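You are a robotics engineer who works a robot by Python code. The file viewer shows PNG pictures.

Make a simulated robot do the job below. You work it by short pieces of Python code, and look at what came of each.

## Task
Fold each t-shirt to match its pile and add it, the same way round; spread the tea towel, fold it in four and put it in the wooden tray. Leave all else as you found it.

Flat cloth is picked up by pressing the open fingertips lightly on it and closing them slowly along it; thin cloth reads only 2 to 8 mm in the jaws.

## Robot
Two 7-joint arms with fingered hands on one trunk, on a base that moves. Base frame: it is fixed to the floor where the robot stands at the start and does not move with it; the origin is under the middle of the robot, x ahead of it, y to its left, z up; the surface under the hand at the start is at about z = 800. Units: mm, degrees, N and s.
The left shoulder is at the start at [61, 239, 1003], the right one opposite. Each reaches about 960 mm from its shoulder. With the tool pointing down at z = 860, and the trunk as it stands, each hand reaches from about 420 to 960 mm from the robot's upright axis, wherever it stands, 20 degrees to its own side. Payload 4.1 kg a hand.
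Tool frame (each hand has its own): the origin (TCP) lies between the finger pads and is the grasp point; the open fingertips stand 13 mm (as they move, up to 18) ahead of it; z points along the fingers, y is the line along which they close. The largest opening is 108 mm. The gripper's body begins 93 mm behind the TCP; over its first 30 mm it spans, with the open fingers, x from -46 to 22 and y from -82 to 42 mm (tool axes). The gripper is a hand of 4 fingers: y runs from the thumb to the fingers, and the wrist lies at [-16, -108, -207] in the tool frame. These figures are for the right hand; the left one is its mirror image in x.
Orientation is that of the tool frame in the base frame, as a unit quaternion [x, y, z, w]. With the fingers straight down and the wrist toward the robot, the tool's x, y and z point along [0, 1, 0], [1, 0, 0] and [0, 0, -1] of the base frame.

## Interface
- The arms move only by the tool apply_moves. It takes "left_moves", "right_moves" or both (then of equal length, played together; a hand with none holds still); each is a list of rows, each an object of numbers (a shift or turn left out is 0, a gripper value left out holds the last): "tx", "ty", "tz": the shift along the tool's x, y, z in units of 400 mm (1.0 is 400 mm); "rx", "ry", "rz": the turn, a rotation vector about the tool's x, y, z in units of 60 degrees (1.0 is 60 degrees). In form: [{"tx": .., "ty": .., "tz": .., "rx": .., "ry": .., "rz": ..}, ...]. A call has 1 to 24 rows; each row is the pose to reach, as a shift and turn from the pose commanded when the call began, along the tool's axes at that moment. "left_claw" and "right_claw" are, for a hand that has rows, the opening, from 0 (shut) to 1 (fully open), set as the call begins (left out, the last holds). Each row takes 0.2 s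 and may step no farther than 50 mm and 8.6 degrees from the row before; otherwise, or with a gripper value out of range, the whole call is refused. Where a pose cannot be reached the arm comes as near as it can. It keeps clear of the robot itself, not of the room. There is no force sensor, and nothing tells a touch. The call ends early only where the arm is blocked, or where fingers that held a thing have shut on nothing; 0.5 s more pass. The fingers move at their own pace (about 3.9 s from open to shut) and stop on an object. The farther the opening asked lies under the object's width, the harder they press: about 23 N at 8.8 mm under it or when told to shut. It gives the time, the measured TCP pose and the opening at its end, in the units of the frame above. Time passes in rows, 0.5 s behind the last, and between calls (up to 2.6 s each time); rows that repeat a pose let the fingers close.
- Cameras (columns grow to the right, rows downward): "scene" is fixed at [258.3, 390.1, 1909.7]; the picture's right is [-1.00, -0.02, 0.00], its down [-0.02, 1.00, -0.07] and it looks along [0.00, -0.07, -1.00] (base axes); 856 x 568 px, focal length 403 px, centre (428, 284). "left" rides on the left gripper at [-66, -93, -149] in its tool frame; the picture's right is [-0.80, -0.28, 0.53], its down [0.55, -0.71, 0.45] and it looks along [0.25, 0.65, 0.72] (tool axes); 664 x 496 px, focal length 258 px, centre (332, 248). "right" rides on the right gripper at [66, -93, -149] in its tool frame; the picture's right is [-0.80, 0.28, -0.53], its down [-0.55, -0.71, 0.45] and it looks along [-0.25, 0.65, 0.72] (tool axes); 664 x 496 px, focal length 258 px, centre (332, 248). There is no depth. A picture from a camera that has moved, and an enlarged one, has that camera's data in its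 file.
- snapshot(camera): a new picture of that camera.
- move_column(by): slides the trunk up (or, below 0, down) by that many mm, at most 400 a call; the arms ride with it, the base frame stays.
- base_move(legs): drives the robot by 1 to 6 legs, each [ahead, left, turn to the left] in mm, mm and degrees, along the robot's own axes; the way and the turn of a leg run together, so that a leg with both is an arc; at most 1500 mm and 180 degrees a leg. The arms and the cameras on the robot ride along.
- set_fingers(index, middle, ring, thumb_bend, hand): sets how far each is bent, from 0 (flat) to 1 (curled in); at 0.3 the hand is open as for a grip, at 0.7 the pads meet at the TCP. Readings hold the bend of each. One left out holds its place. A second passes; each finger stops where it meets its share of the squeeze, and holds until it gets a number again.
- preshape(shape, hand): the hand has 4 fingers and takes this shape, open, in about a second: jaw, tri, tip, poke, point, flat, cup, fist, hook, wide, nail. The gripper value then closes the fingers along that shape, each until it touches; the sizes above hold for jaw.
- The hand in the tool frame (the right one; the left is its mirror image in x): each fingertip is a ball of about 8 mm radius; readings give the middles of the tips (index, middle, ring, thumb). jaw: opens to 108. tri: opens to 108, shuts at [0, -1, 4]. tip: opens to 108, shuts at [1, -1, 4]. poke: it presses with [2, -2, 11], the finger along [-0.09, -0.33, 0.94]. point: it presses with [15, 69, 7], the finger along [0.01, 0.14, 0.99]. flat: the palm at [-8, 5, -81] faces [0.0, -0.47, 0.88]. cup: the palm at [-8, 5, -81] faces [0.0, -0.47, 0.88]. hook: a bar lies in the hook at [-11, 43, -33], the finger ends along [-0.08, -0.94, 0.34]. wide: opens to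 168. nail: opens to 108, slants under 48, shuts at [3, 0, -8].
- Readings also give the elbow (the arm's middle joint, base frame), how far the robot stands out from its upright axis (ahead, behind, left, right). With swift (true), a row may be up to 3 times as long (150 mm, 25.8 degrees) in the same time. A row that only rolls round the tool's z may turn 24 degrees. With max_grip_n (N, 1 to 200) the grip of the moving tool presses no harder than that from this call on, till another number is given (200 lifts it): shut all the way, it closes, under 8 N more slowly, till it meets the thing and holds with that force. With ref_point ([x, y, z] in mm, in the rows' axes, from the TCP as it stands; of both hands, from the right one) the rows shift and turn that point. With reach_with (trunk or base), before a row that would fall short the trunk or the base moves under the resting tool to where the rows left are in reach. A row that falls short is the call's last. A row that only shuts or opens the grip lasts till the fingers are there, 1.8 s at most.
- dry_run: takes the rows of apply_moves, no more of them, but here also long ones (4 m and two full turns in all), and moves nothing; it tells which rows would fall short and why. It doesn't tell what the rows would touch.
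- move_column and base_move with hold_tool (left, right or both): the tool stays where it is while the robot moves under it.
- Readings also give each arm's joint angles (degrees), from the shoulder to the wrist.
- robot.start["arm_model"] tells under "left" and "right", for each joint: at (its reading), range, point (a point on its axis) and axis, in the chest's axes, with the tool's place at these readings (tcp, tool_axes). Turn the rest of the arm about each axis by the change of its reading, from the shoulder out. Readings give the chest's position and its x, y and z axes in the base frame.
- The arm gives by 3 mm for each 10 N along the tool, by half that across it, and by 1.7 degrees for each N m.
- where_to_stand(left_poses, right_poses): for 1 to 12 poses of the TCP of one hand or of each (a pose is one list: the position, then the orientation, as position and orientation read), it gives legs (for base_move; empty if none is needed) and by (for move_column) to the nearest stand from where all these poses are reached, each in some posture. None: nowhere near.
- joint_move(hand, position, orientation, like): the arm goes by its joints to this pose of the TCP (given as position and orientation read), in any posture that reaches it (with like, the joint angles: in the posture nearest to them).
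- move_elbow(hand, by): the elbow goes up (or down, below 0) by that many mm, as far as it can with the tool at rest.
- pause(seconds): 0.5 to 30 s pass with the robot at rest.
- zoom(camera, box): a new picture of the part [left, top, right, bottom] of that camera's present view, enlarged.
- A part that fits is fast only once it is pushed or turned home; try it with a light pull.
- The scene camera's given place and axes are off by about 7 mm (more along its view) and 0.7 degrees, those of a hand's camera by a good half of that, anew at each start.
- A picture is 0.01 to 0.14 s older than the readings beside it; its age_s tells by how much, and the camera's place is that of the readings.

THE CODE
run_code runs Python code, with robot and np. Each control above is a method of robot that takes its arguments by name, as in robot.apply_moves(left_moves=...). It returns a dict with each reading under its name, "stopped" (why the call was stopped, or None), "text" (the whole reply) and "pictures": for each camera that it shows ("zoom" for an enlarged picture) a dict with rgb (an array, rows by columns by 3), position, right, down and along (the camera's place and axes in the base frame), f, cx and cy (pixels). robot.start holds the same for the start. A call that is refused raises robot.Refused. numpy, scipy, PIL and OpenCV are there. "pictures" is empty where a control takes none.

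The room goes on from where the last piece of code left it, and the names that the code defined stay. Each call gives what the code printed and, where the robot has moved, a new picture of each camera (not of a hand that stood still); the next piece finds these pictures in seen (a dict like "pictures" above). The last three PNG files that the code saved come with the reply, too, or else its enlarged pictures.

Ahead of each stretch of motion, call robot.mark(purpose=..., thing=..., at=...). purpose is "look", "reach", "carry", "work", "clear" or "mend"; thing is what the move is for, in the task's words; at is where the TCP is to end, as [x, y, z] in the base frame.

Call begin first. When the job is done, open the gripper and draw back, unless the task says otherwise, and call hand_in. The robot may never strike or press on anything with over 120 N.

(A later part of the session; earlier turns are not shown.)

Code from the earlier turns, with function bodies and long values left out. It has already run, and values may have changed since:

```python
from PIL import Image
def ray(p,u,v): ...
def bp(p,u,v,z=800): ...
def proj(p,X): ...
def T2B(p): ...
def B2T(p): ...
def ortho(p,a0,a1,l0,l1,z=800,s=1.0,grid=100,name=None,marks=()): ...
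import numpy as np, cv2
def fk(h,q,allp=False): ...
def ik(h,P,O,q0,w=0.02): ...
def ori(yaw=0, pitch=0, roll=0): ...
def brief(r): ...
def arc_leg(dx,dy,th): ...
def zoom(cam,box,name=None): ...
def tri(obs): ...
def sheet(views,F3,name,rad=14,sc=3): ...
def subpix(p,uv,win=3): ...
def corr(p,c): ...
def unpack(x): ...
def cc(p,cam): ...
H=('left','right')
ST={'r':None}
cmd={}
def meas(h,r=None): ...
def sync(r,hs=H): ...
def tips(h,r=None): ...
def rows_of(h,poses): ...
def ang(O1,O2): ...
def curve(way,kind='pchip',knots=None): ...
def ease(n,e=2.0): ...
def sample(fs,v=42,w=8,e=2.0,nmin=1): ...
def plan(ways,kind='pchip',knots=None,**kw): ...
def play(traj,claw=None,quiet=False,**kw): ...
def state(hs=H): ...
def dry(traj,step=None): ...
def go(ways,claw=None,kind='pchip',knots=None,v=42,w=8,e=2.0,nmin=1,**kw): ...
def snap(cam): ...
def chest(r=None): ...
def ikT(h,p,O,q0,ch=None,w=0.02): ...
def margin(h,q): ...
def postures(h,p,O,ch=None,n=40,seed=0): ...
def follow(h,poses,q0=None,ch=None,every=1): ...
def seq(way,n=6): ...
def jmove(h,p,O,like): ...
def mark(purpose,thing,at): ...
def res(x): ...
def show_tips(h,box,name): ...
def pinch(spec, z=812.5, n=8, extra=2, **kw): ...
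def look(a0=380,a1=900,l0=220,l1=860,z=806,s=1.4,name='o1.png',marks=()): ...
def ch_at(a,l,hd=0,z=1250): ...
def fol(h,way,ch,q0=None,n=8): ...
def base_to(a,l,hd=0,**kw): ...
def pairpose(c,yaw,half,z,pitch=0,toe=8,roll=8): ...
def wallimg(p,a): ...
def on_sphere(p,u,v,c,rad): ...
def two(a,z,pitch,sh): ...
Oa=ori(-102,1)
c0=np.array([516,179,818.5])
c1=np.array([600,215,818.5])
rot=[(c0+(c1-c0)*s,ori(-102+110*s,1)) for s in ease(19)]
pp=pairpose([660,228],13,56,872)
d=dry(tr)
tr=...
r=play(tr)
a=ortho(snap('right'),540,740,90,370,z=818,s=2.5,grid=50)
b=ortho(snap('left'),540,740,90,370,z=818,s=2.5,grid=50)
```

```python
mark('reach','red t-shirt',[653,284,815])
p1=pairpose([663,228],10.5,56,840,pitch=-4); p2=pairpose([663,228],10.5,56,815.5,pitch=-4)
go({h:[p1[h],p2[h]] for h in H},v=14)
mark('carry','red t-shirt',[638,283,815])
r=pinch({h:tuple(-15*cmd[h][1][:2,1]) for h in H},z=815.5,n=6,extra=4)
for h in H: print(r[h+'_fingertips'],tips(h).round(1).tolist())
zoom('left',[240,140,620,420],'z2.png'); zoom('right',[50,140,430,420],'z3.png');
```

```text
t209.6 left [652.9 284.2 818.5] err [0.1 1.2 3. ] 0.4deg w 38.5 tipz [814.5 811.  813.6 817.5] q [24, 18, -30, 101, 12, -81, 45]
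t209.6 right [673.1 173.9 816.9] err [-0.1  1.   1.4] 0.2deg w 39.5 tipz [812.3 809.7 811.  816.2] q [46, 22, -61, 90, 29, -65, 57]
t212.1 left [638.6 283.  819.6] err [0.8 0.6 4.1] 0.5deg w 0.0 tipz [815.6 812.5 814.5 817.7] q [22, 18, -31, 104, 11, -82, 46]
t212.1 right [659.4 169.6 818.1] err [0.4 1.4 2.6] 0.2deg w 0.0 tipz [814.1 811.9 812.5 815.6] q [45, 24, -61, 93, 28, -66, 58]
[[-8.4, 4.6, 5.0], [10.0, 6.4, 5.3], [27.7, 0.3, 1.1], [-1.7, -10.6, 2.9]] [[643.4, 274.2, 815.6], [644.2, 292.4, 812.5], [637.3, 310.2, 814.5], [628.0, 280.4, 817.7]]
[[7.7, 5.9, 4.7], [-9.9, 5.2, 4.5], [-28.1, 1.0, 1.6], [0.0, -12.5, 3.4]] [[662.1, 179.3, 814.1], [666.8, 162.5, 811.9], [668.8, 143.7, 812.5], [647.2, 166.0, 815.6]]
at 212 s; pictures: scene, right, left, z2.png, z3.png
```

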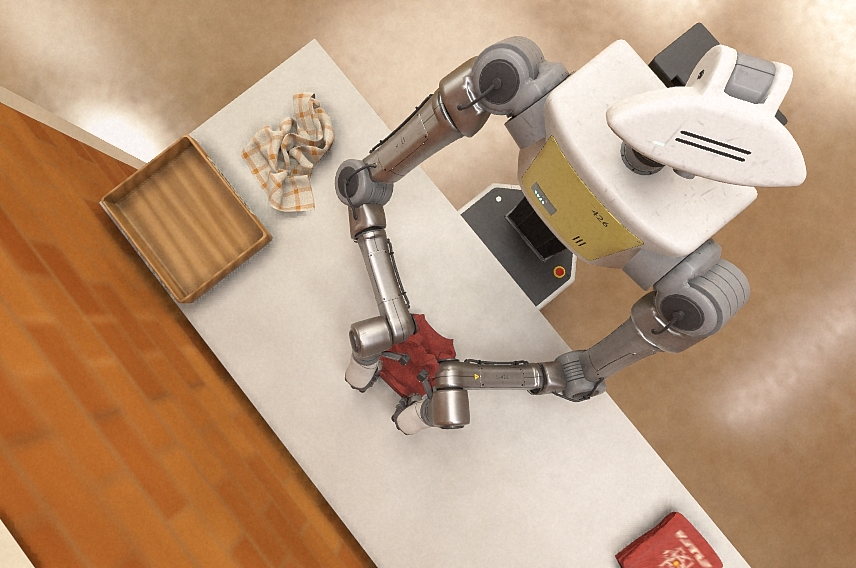

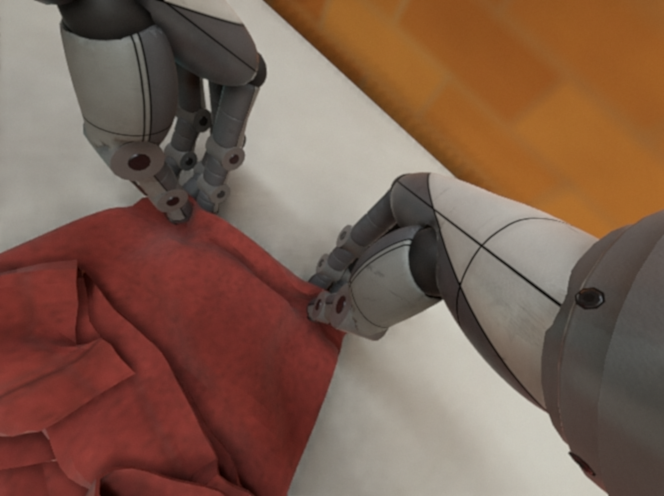

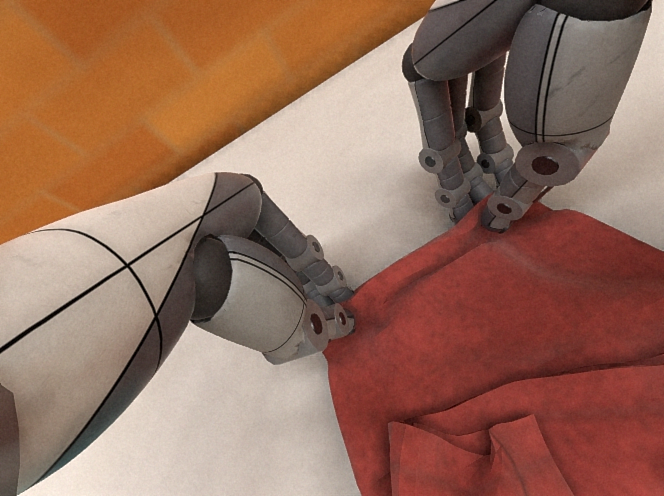

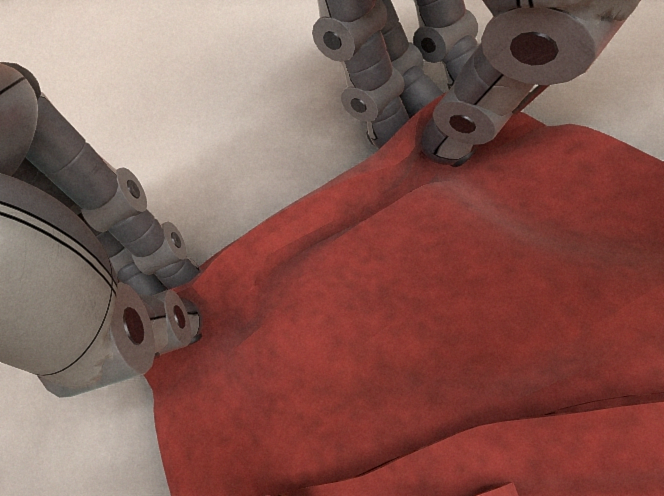

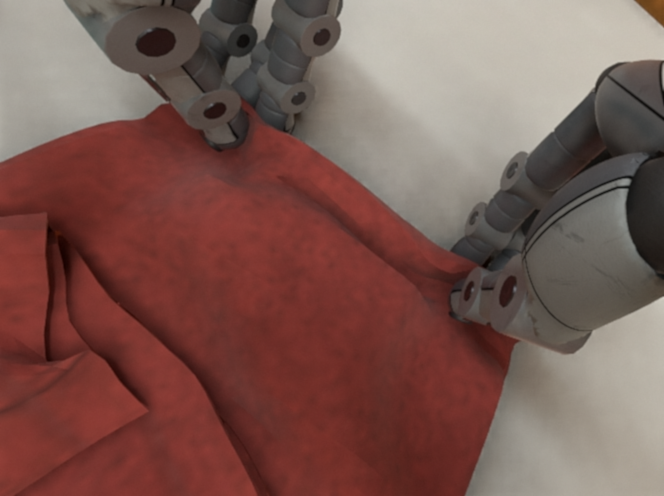

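```python
mark('carry','red t-shirt',[740,250,1100])
ws=[pairpose([640,224],10.5,57,870,pitch=-3),pairpose([625,218],9,57.5,960,pitch=0),pairpose([660,205],4,57.5,1060,pitch=12),pairpose([760,185],0,57.5,1100,pitch=28)]
tr=plan({h:[w[h] for w in ws] for h in H},v=30); d=dry(tr)
if 'every row' in d['text']:
    r=play(tr)
    for h in H: print(r[h+'_fingertips'],B2T(r[h+'_elbow']).round())
    zoom('scene',[250,330,430,470],'z1.png')
```

```text
every row is in reach
left fingertips at the last pose, as now bent (base frame): [[437.0, 670.0, 1099.0], [431.0, 685.0, 1097.0], [417.0, 698.0, 1096.0], [422.0, 668.0, 1092.0]]
right fingertips at the last pose, as now bent (base frame): [[500.0, 597.0, 1099.0], [516.0, 586.0, 1097.0], [524.0, 569.0, 1096.0], [495.0, 579.0, 1091.0]]
t215.8 left [ 760.3  244.2 1100.6] err [0.3 1.7 0.6] 0.4deg w 0.0 tipz [1099.4 1096.9 1096.2 1092.7] q [42, 20, -25, 109, 11, -74, 39]
t215.8 right [ 760.3  128.8 1100. ] err [ 0.3  1.3 -0. ] 0.2deg w 0.0 tipz [1100.3 1096.2 1096.  1091.7] q [56, 32, -50, 107, 11, -72, 68]
[[-10.3, 3.2, 4.6], [9.9, 5.0, 5.4], [27.7, 0.3, 1.1], [-1.3, -10.0, 3.9]] [ 374.  471. 1004.]
[[6.2, 6.7, 4.1], [-12.2, 6.3, 6.0], [-27.3, -0.1, 0.7], [1.3, -10.2, 4.2]] [ 429. -217. 1092.]
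at 216 s; pictures: scene, right, left, z1.png
```

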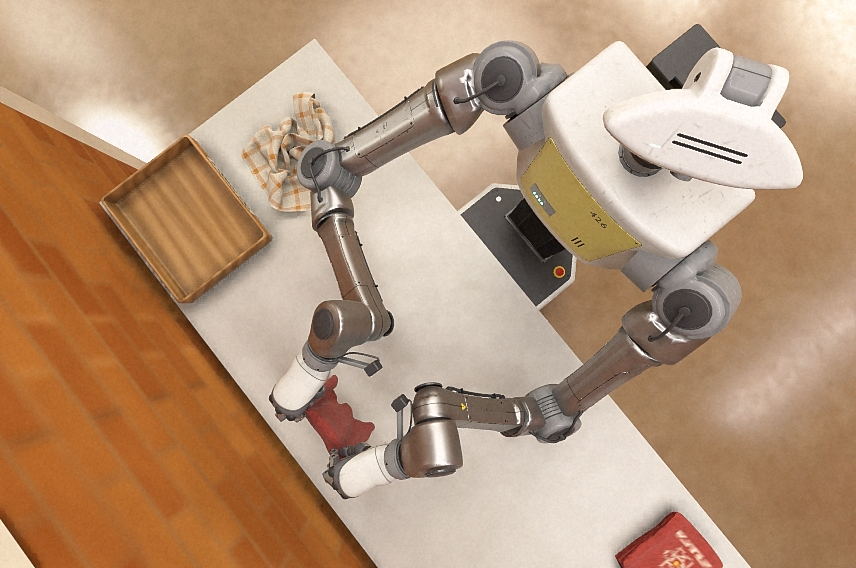

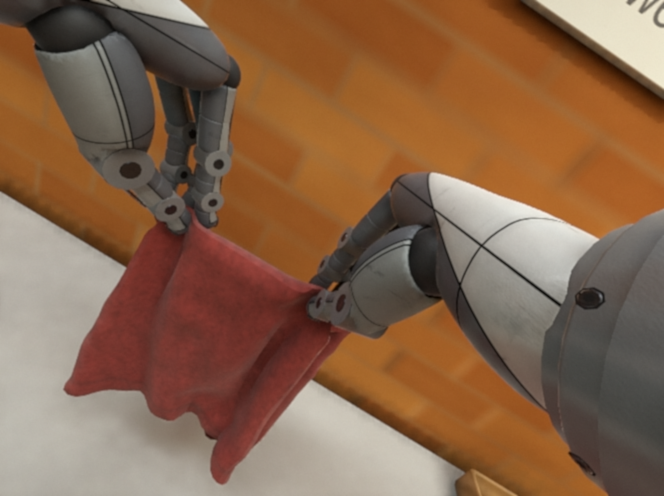

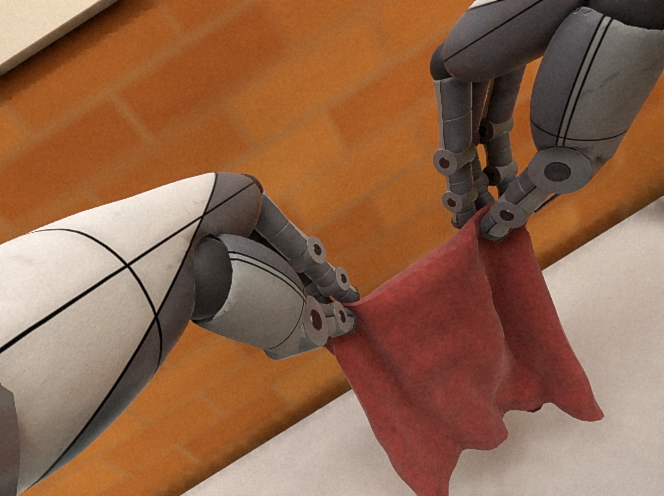

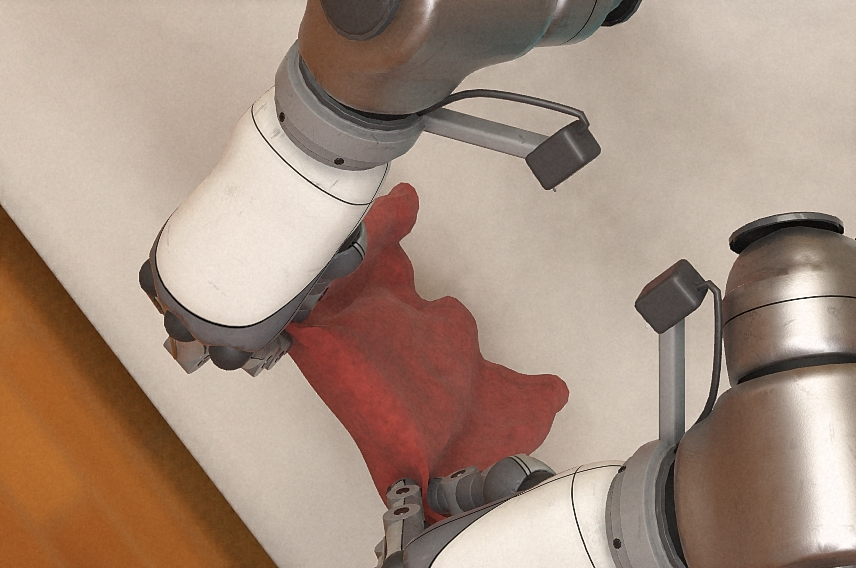

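```python
pl=cc(seen['left'],'l');pr=cc(seen['right'],'r');zs=cc(zoom('scene',[250,330,430,470]),'s')
print('R',tri([(pl,601,419),(pr,223,484),(zs,408,184)]),'L',tri([(pr,66,392),(zs,567,385)]),'mid',tri([(pl,500,447),(pr,163,420)]))
mark('carry','red t-shirt',[505,1075,1100])
x,y,th=ST['r']['robot x, y, heading']
r=base_to(-245,975)
zoom('left',[240,140,660,495],'z2.png'); zoom('right',[0,140,430,495],'z3.png');
```

```text
R (array([728.4, 113.5, 898.5]), array([0.9, 1.9, 1.1])) L (array([720.6, 265.9, 914. ]), array([0.3, 0.3])) mid (array([753. , 192.7, 884.3]), array([1., 1.]))
t 223.5 stopped None base [-797.5, 576.7, 40.6] T [-243.6  953.6] chest z 1247.6
  left [ 499.8 1056.1 1099.8] w 0.0 q [42.3, 20.5, -25.0, 109.2, 11.1, -74.4, 39.0] elb [ 113. 1283. 1004.]
  right [ 499.9  940.8 1099.7] w 0.0 q [55.7, 31.8, -50.3, 107.0, 11.0, -71.7, 67.8] elb [ 169.  596. 1092.]
at 224 s; pictures: scene, right, left, z2.png, z3.png
```

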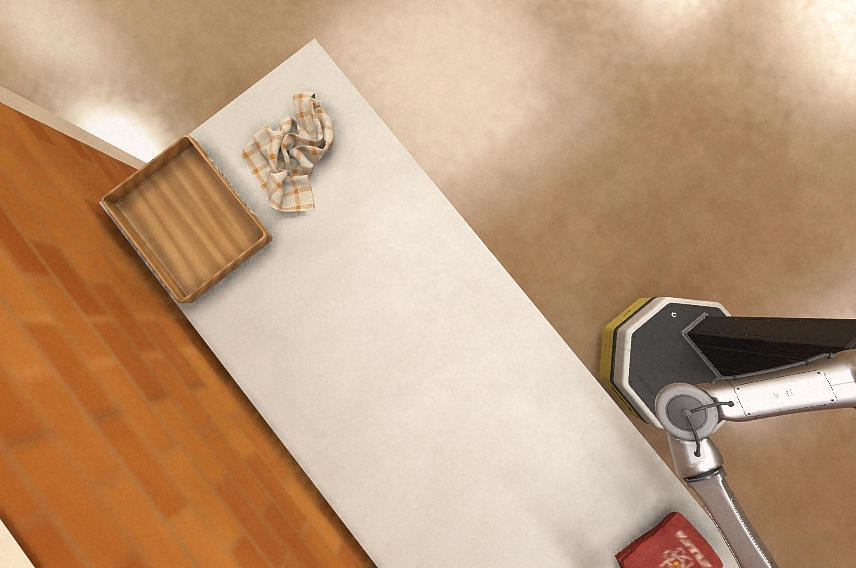

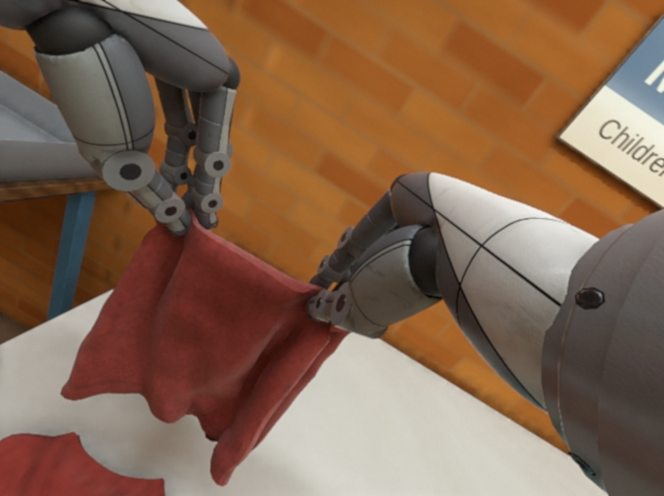

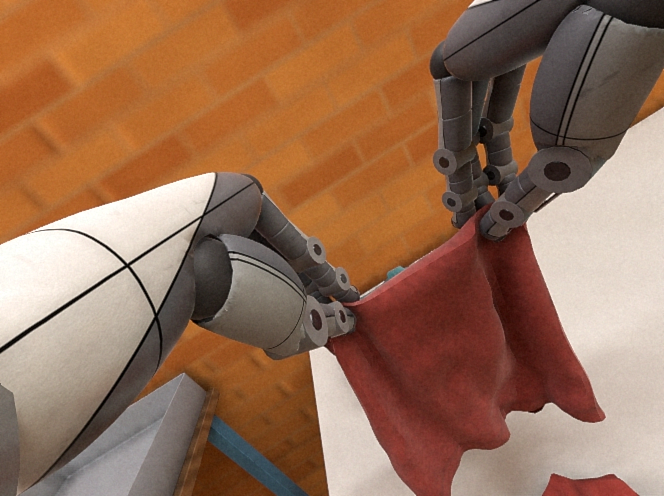

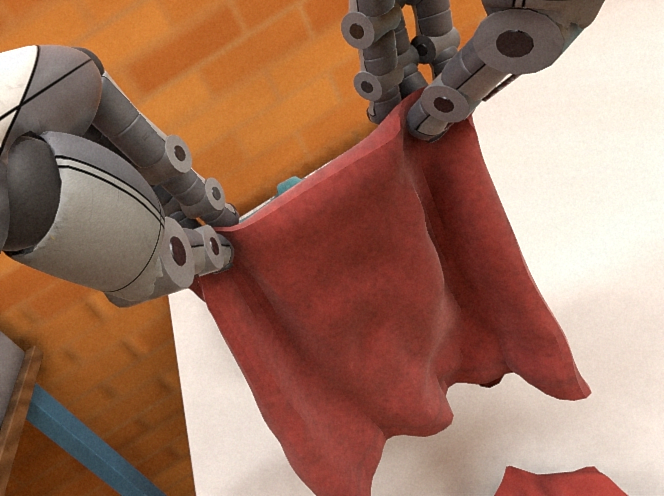

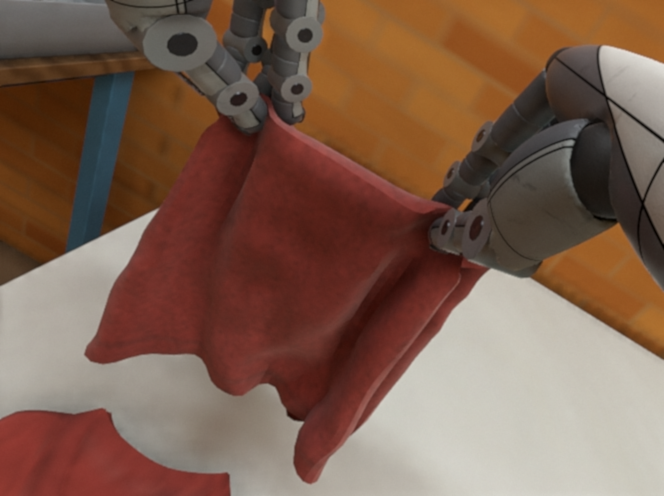

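```python
pl=cc(seen['left'],'l');pr=cc(seen['right'],'r')
print('neck R',tri([(pl,554,474),(pr,163,479)]),'neck L',B2T(bp(pr,77,434,830)).round())
mark('carry','red t-shirt',[268,1076,859])
pts=[(520,1075,30),(516,1032,32),(470,1023,32),(420,998,33),(375,964,35),(323,913,37),(288,878,39),(269,859,40)]
ws=[pairpose([a,1018+(a-269)*0.012],1,57.5,z,pitch=p) for a,z,p in pts]
tr=plan({h:[w[h] for w in ws] for h in H},v=22,e=2); d=dry(tr)
for h in H: follow(h,tr[h],every=6)
```

```text
neck R (array([479.1, 973.7, 828.5]), array([0.2, 0.2])) neck L [ 474. 1070.  830.]
every row is in reach
left fingertips at the last pose, as now bent (base frame): [[-473.0, 991.0, 858.0], [-480.0, 1010.0, 857.0], [-494.0, 1022.0, 856.0], [-486.0, 993.0, 850.0]]
right fingertips at the last pose, as now bent (base frame): [[-408.0, 922.0, 861.0], [-393.0, 910.0, 857.0], [-384.0, 895.0, 855.0], [-412.0, 908.0, 850.0]]
0 [ 505. 1062. 1096.] [42, 21, -25, 108, 11, -72, 38] err 0 elb [ 113. 1285. 1003.]
6 [ 486. 1078. 1026.] [31, 20, -26, 109, 3, -62, 38] err 0 elb [  54. 1294.  953.]
12 [ 388. 1077.  976.] [15, 19, -30, 122, -8, -59, 39] err 0 elb [ -48. 1299.  901.]
18 [ 310. 1076.  901.] [-3, 16, -33, 122, -22, -42, 40] err 0 elb [-174. 1282.  875.]
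22 [ 268. 1075.  859.] [-14, 12, -32, 119, -30, -29, 41] err 0 elb [-247. 1256.  876.]
0 [ 506.  947. 1096.] [56, 31, -51, 105, 10, -70, 68] err 0 elb [ 174.  602. 1089.]
6 [ 489.  963. 1026.] [48, 28, -55, 103, -4, -63, 72] err 0 elb [ 143.  608. 1035.]
12 [391. 962. 976.] [36, 28, -60, 114, -19, -68, 76] err 0 elb [ 81. 588. 978.]
18 [312. 961. 901.] [23, 28, -67, 114, -39, -64, 83] err 0 elb [  2. 575. 931.]
22 [270. 961. 859.] [17, 28, -70, 111, -51, -61, 90] err 0 elb [-41. 569. 915.]
at 224 s; pictures: scene
```

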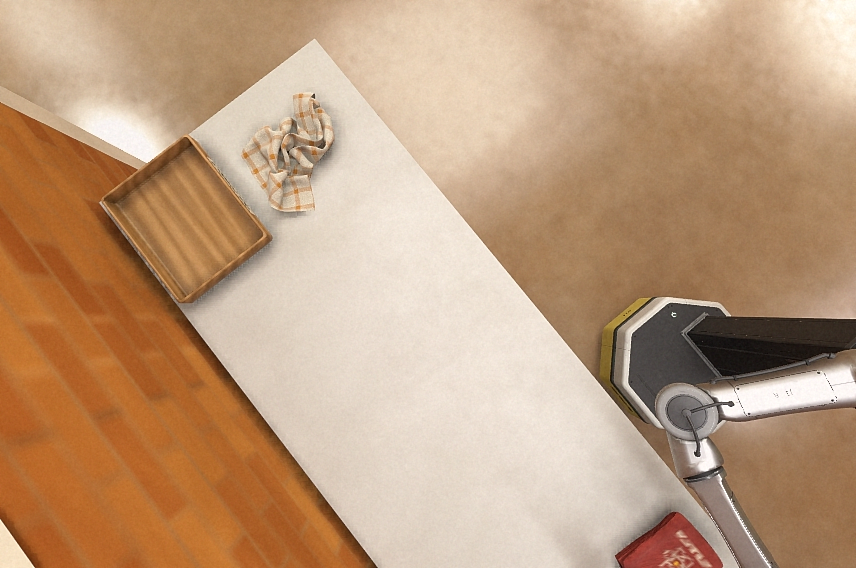

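```python
r=play(tr)
zl=cc(zoom('left',[240,60,660,380],'z2.png'),'l'); zr=cc(zoom('right',[0,60,430,380],'z3.png'),'r'); zoom('scene',[590,480,740,568],'z1.png');
```

```text
t229.5 left [ 268.2 1075.3  861.9] err [ 0.2 -0.2  2.9] 0.1deg w 0.0 tipz [861.6 860.7 858.3 852.4] q [-13, 13, -32, 119, -31, -30, 41]
t229.5 right [270.1 960.1 860.8] err [ 0.  -0.4  1.8] 0.1deg w 0.0 tipz [862.7 859.  857.3 852.1] q [16, 28, -69, 111, -51, -60, 89]
at 230 s; pictures: scene, right, left, z2.png, z3.png, z1.png
```

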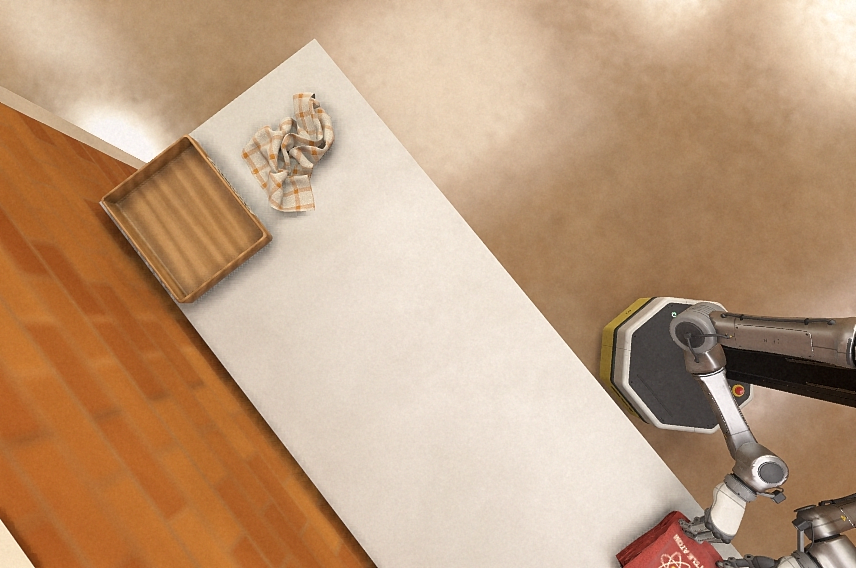

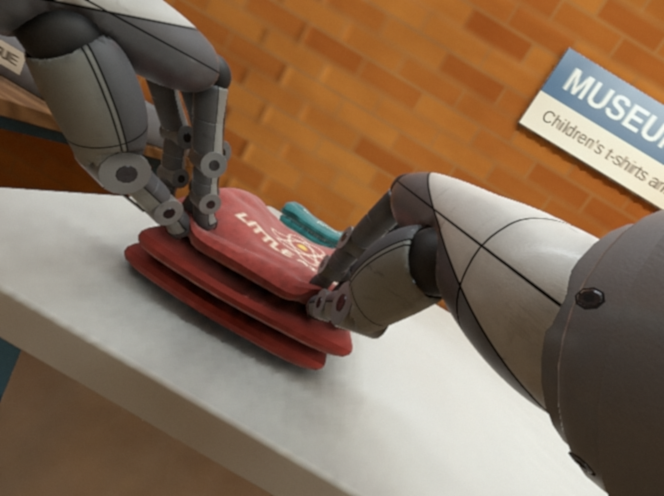

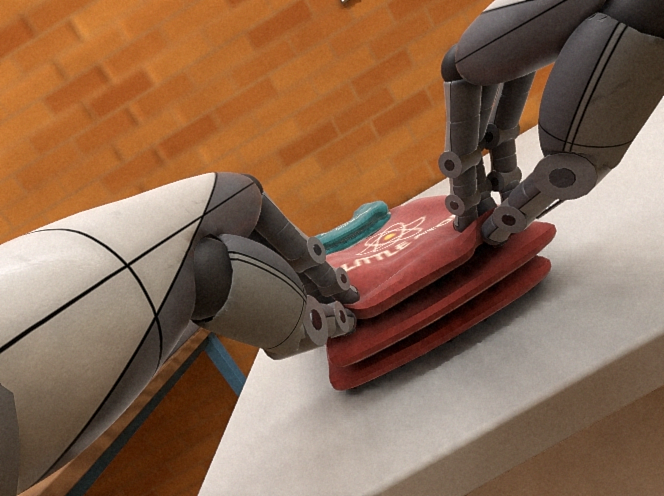

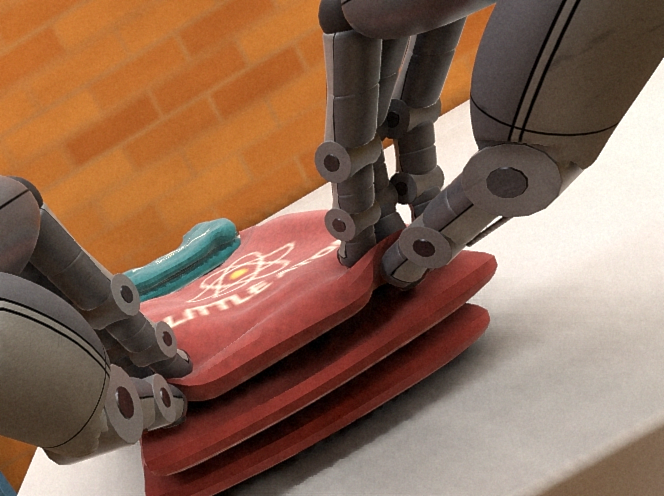

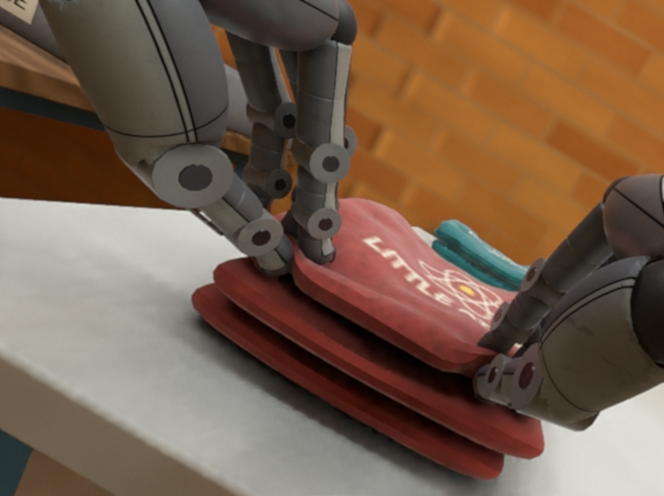

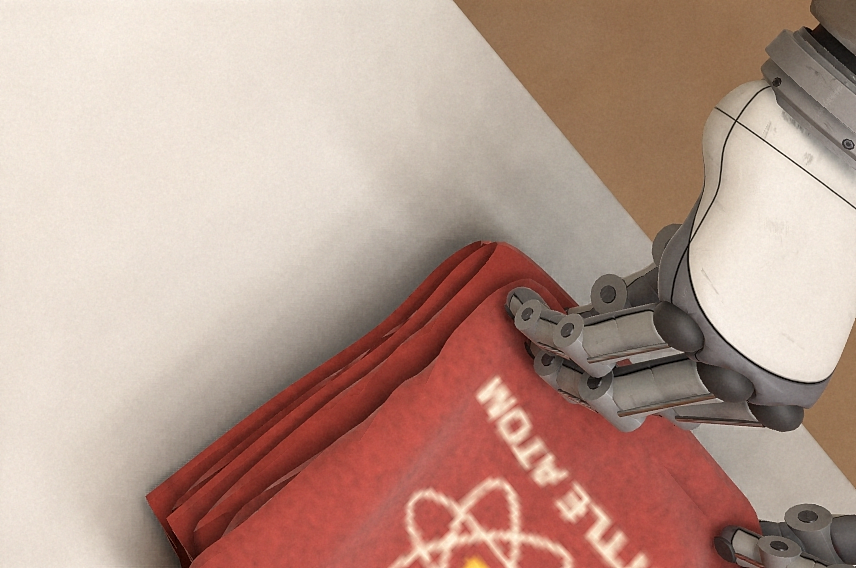

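```python
X,_=tri([(zl,238,273),(zr,466,291)]); print('dot',X,_)
da=float(np.clip(354-X[0],-8,0)); 
mark('clear','red t-shirt',[240,1110,1010])
if da<-3: play({h:[(cmd[h][0]+np.array([da*k,0,1]),cmd[h][1]) for k in (.5,1)] for h in H},quiet=True)
pre={h:[(cmd[h][0]+np.array([-1.0*k,0,2+2.2*k]),cmd[h][1]) for k in (1,2,3,4)] for h in H}
sv=dict(cmd)
for h in H: cmd[h]=pre[h][-1]
ws=[pairpose([240+da,1018],1,58,890,pitch=38),pairpose([240,1012],0,72,945,pitch=24),pairpose([300,1000],0,110,1015,pitch=4,toe=0,roll=0)]
t=plan({h:[w[h] for w in ws] for h in H},v=30,e=3); cmd.update(sv)
tr={h:pre[h]+t[h] for h in H}; d=dry(tr)
if 'every row' in d['text']:
    r=play(tr,claw={'left':36,'right':36})
    a=ortho(snap('right'),210,530,880,1180,z=852,s=2.3,grid=50); b=ortho(snap('left'),210,530,880,1180,z=852,s=2.3,grid=50)
    Image.fromarray(np.hstack([np.array(a),np.array(b)])).save('o2.png')
```

```text
dot [ 369.7 1004.1  861.2] [0.2 0.2]
every row is in reach
left fingertips at the last pose, as now bent (base frame): [[-471.0, 1039.0, 1010.0], [-480.0, 1055.0, 1010.0], [-497.0, 1066.0, 1014.0], [-488.0, 1037.0, 1010.0]]
right fingertips at the last pose, as now bent (base frame): [[-338.0, 886.0, 1011.0], [-327.0, 871.0, 1010.0], [-321.0, 854.0, 1014.0], [-347.0, 870.0, 1011.0]]
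t234.6 left [ 299.6 1109.5 1015.1] err [-0.4 -0.5  0.1] 0.1deg w 36.7 tipz [1012.6 1012.4 1017.2 1010.4] q [32, 25, -32, 136, 13, -115, 50]
t234.6 right [ 300.   890.5 1014.7] err [ 0.   0.5 -0.3] 0.1deg w 36.4 tipz [1012.2 1012.8 1015.2 1009.9] q [44, 27, -50, 133, 17, -116, 72]
at 235 s; pictures: scene, right, left, o2.png
```

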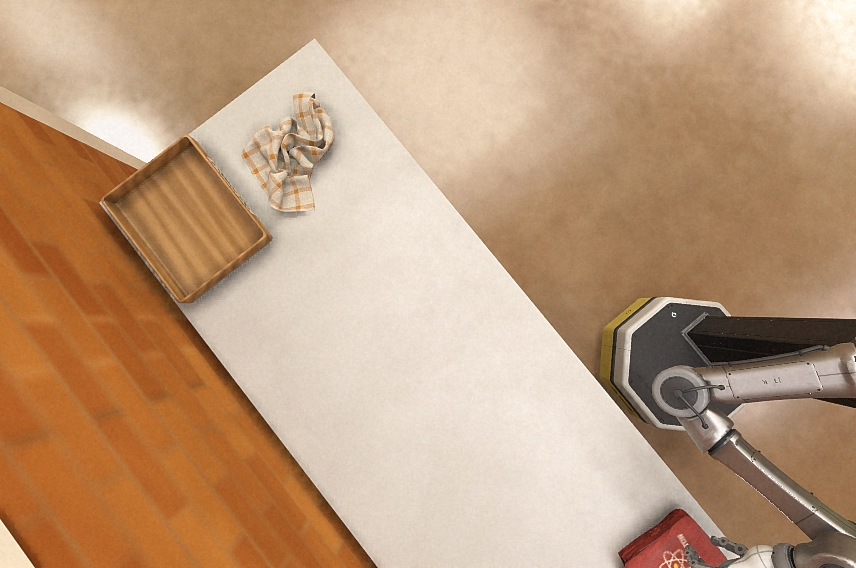

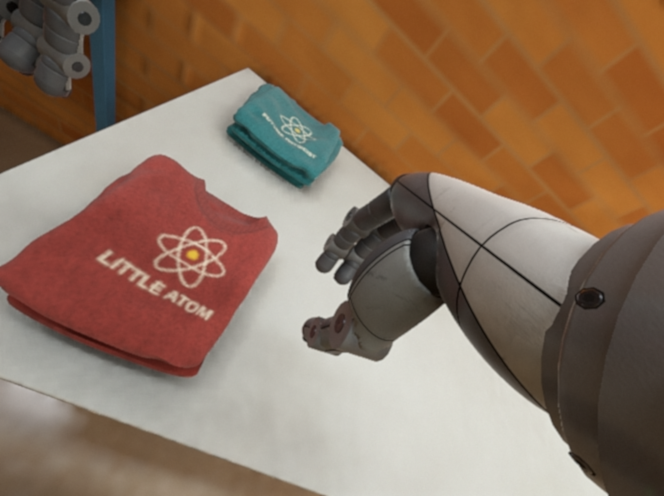

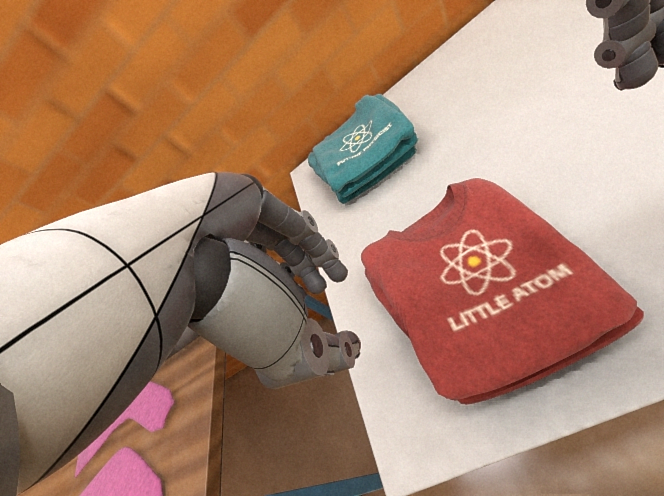

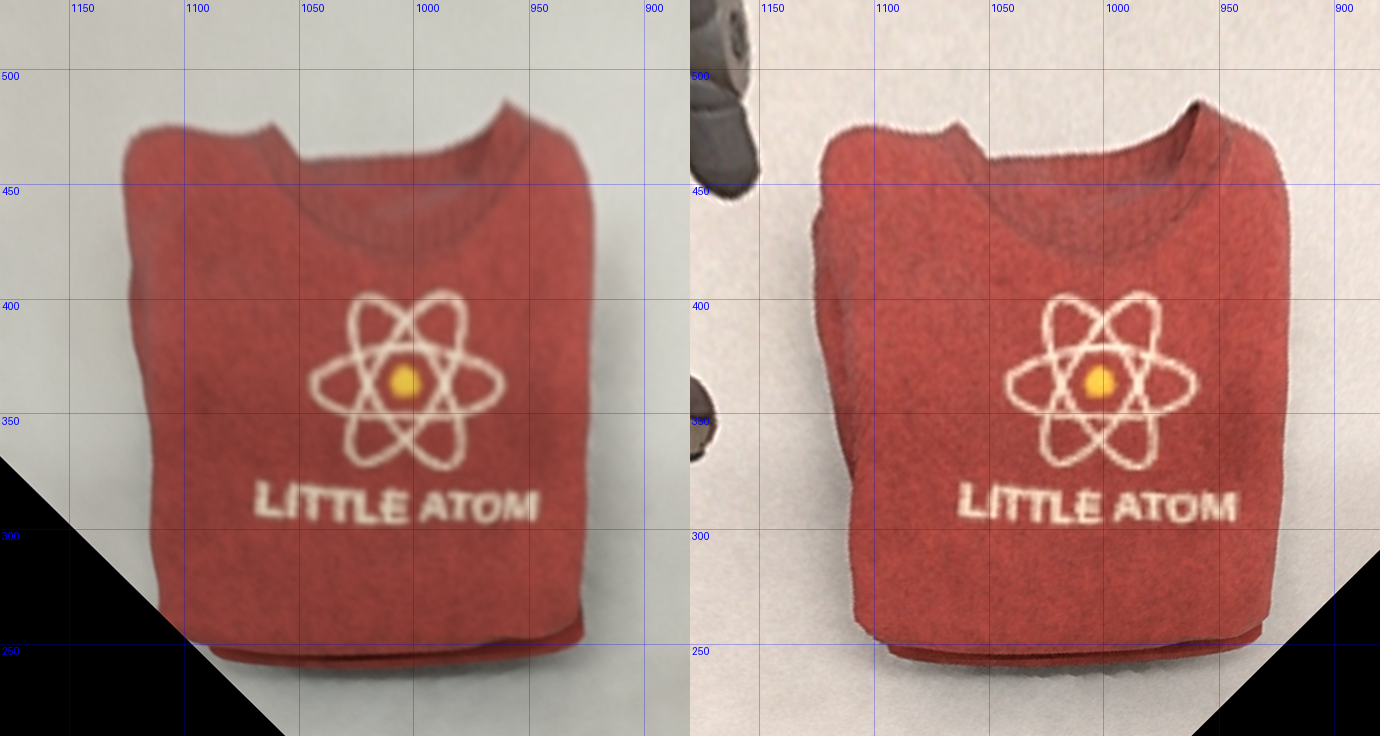

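```python
zl=cc(zoom('left',[340,160,664,410],'z1.png'),'l'); zr=cc(zoom('right',[0,140,330,390],'z2.png'),'r'); zt_=cc(zoom('left',[290,85,450,210],'z3.png'),'l')
```

```text
at 235 s; pictures: z1.png, z2.png, z3.png
```

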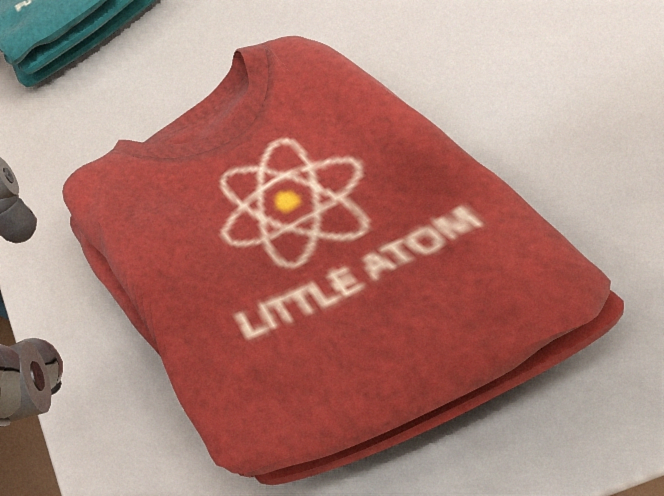

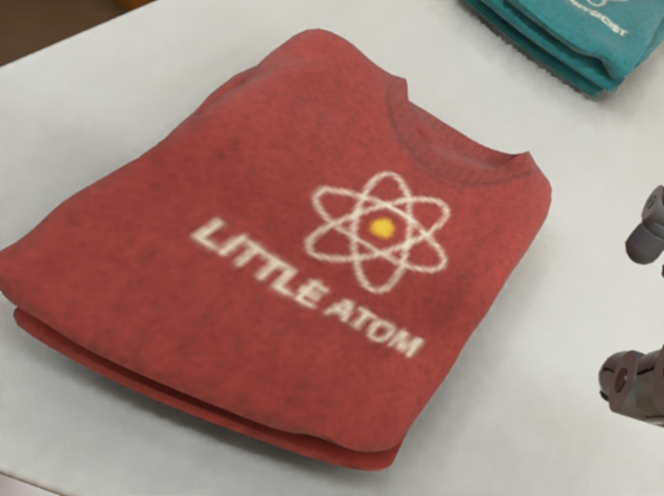

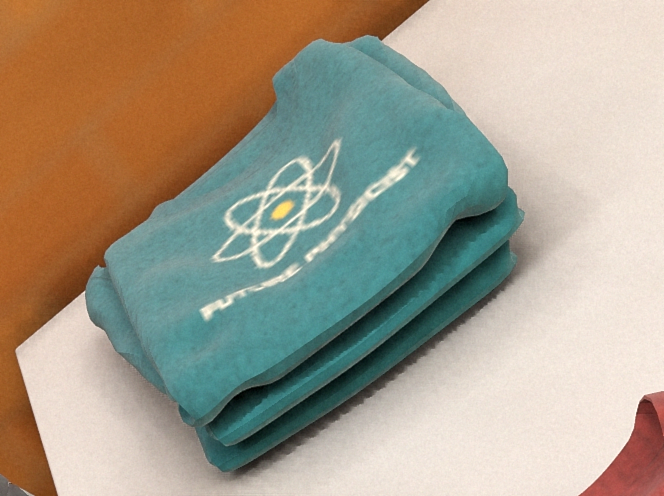

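```python
zt1=cc(zoom('scene',[215,80,365,222],'z1.png'),'s')
ortho(zt1,270,640,-620,-260,z=812,s=2.8,grid=50,name='o1.png');
zt2=cc(zoom('scene',[275,85,345,150],'z2.png'),'s')
```

```text
at 235 s; pictures: z1.png, o1.png, z2.png
```

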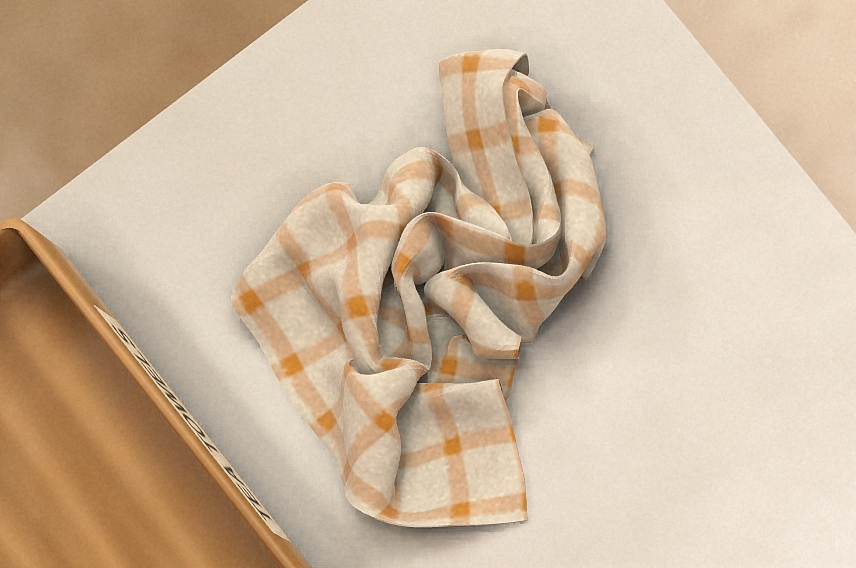

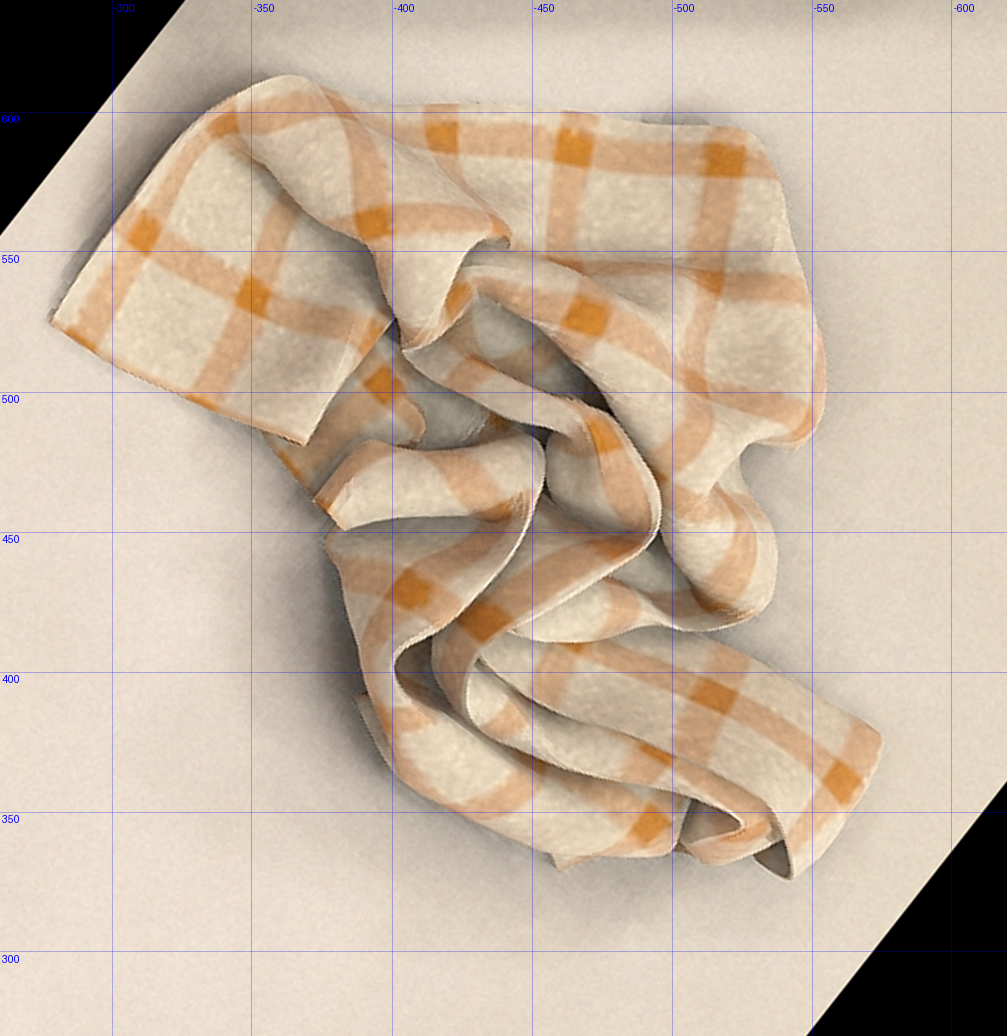

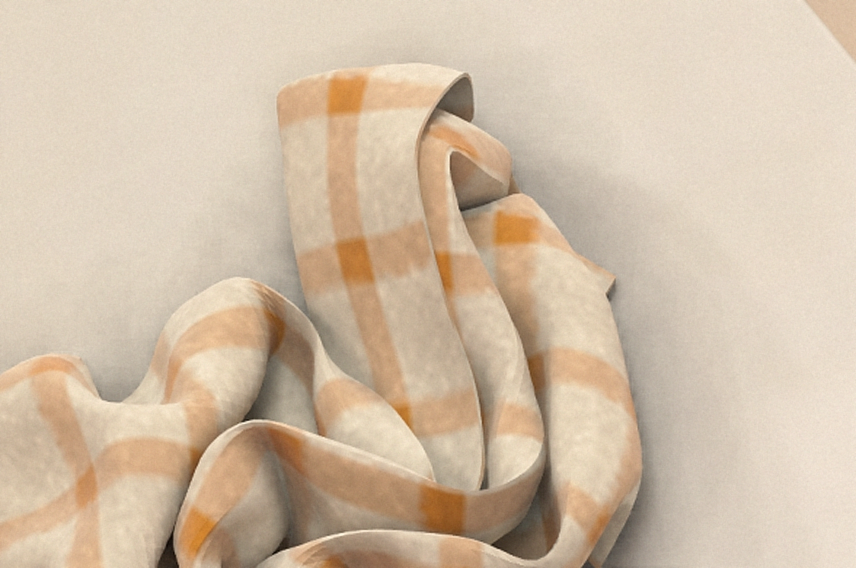

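```python
mark('reach','tea towel',[480,-390,1015])
r=base_to(-70,-340)
zl=cc(zoom('left',[330,200,664,495],'z1.png'),'l'); zr=cc(zoom('right',[100,180,460,495],'z2.png'),'r')
```

```text
t 241.2 stopped None base [165.7, -306.6, 41.1] T [ -69.  -341.6] chest z 1248.0
  left [ 475.5 -183.1 1015. ] w 36.7 q [31.8, 24.6, -32.3, 135.8, 12.9, -114.9, 50.2] elb [229.  24. 965.]
  right [ 477.7 -402.8 1014.9] w 36.4 q [43.8, 27.4, -49.5, 133.1, 17.4, -115.5, 71.5] elb [ 302. -693. 1018.]
at 241 s; pictures: scene, right, left, z1.png, z2.png
```

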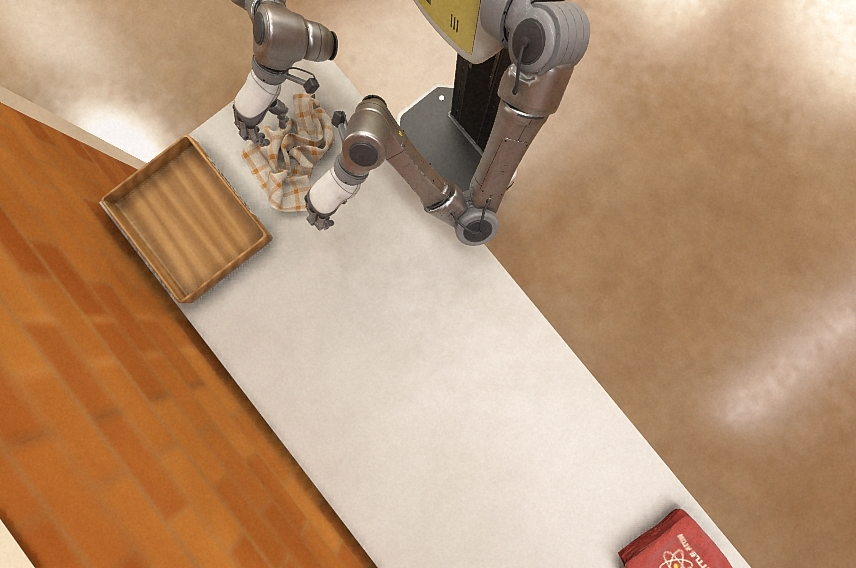

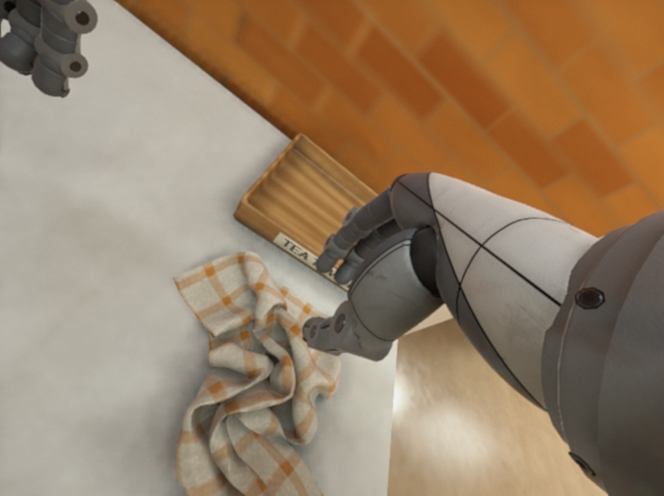

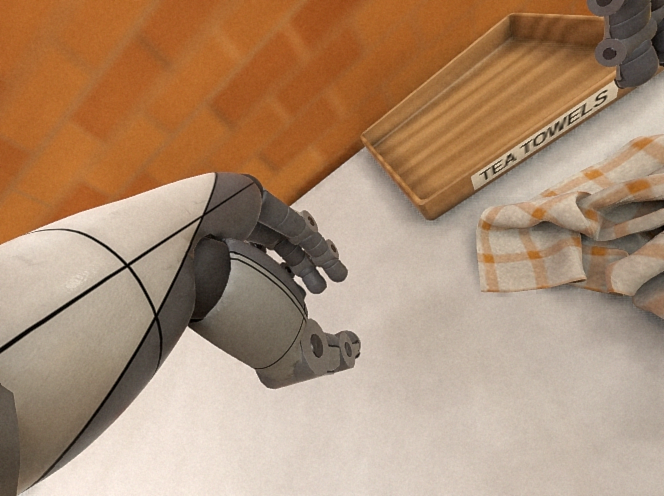

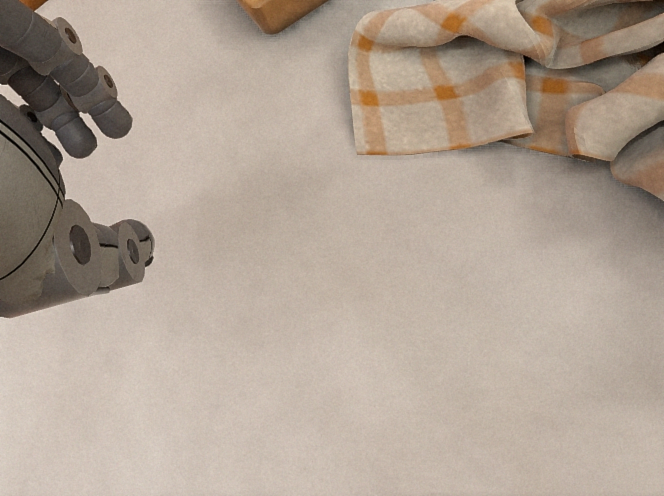

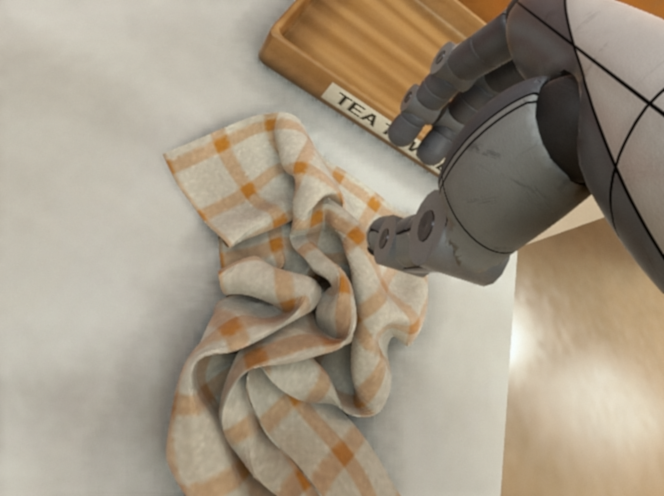

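```python
zl=cc(zoom('left',[465,180,664,320],'z1.png'),'l'); zr=cc(zoom('right',[160,240,310,385],'z2.png'),'r'); zs=cc(zoom('scene',[255,150,330,220],'z3.png'),'s')
```

```text
at 241 s; pictures: z1.png, z2.png, z3.png
```

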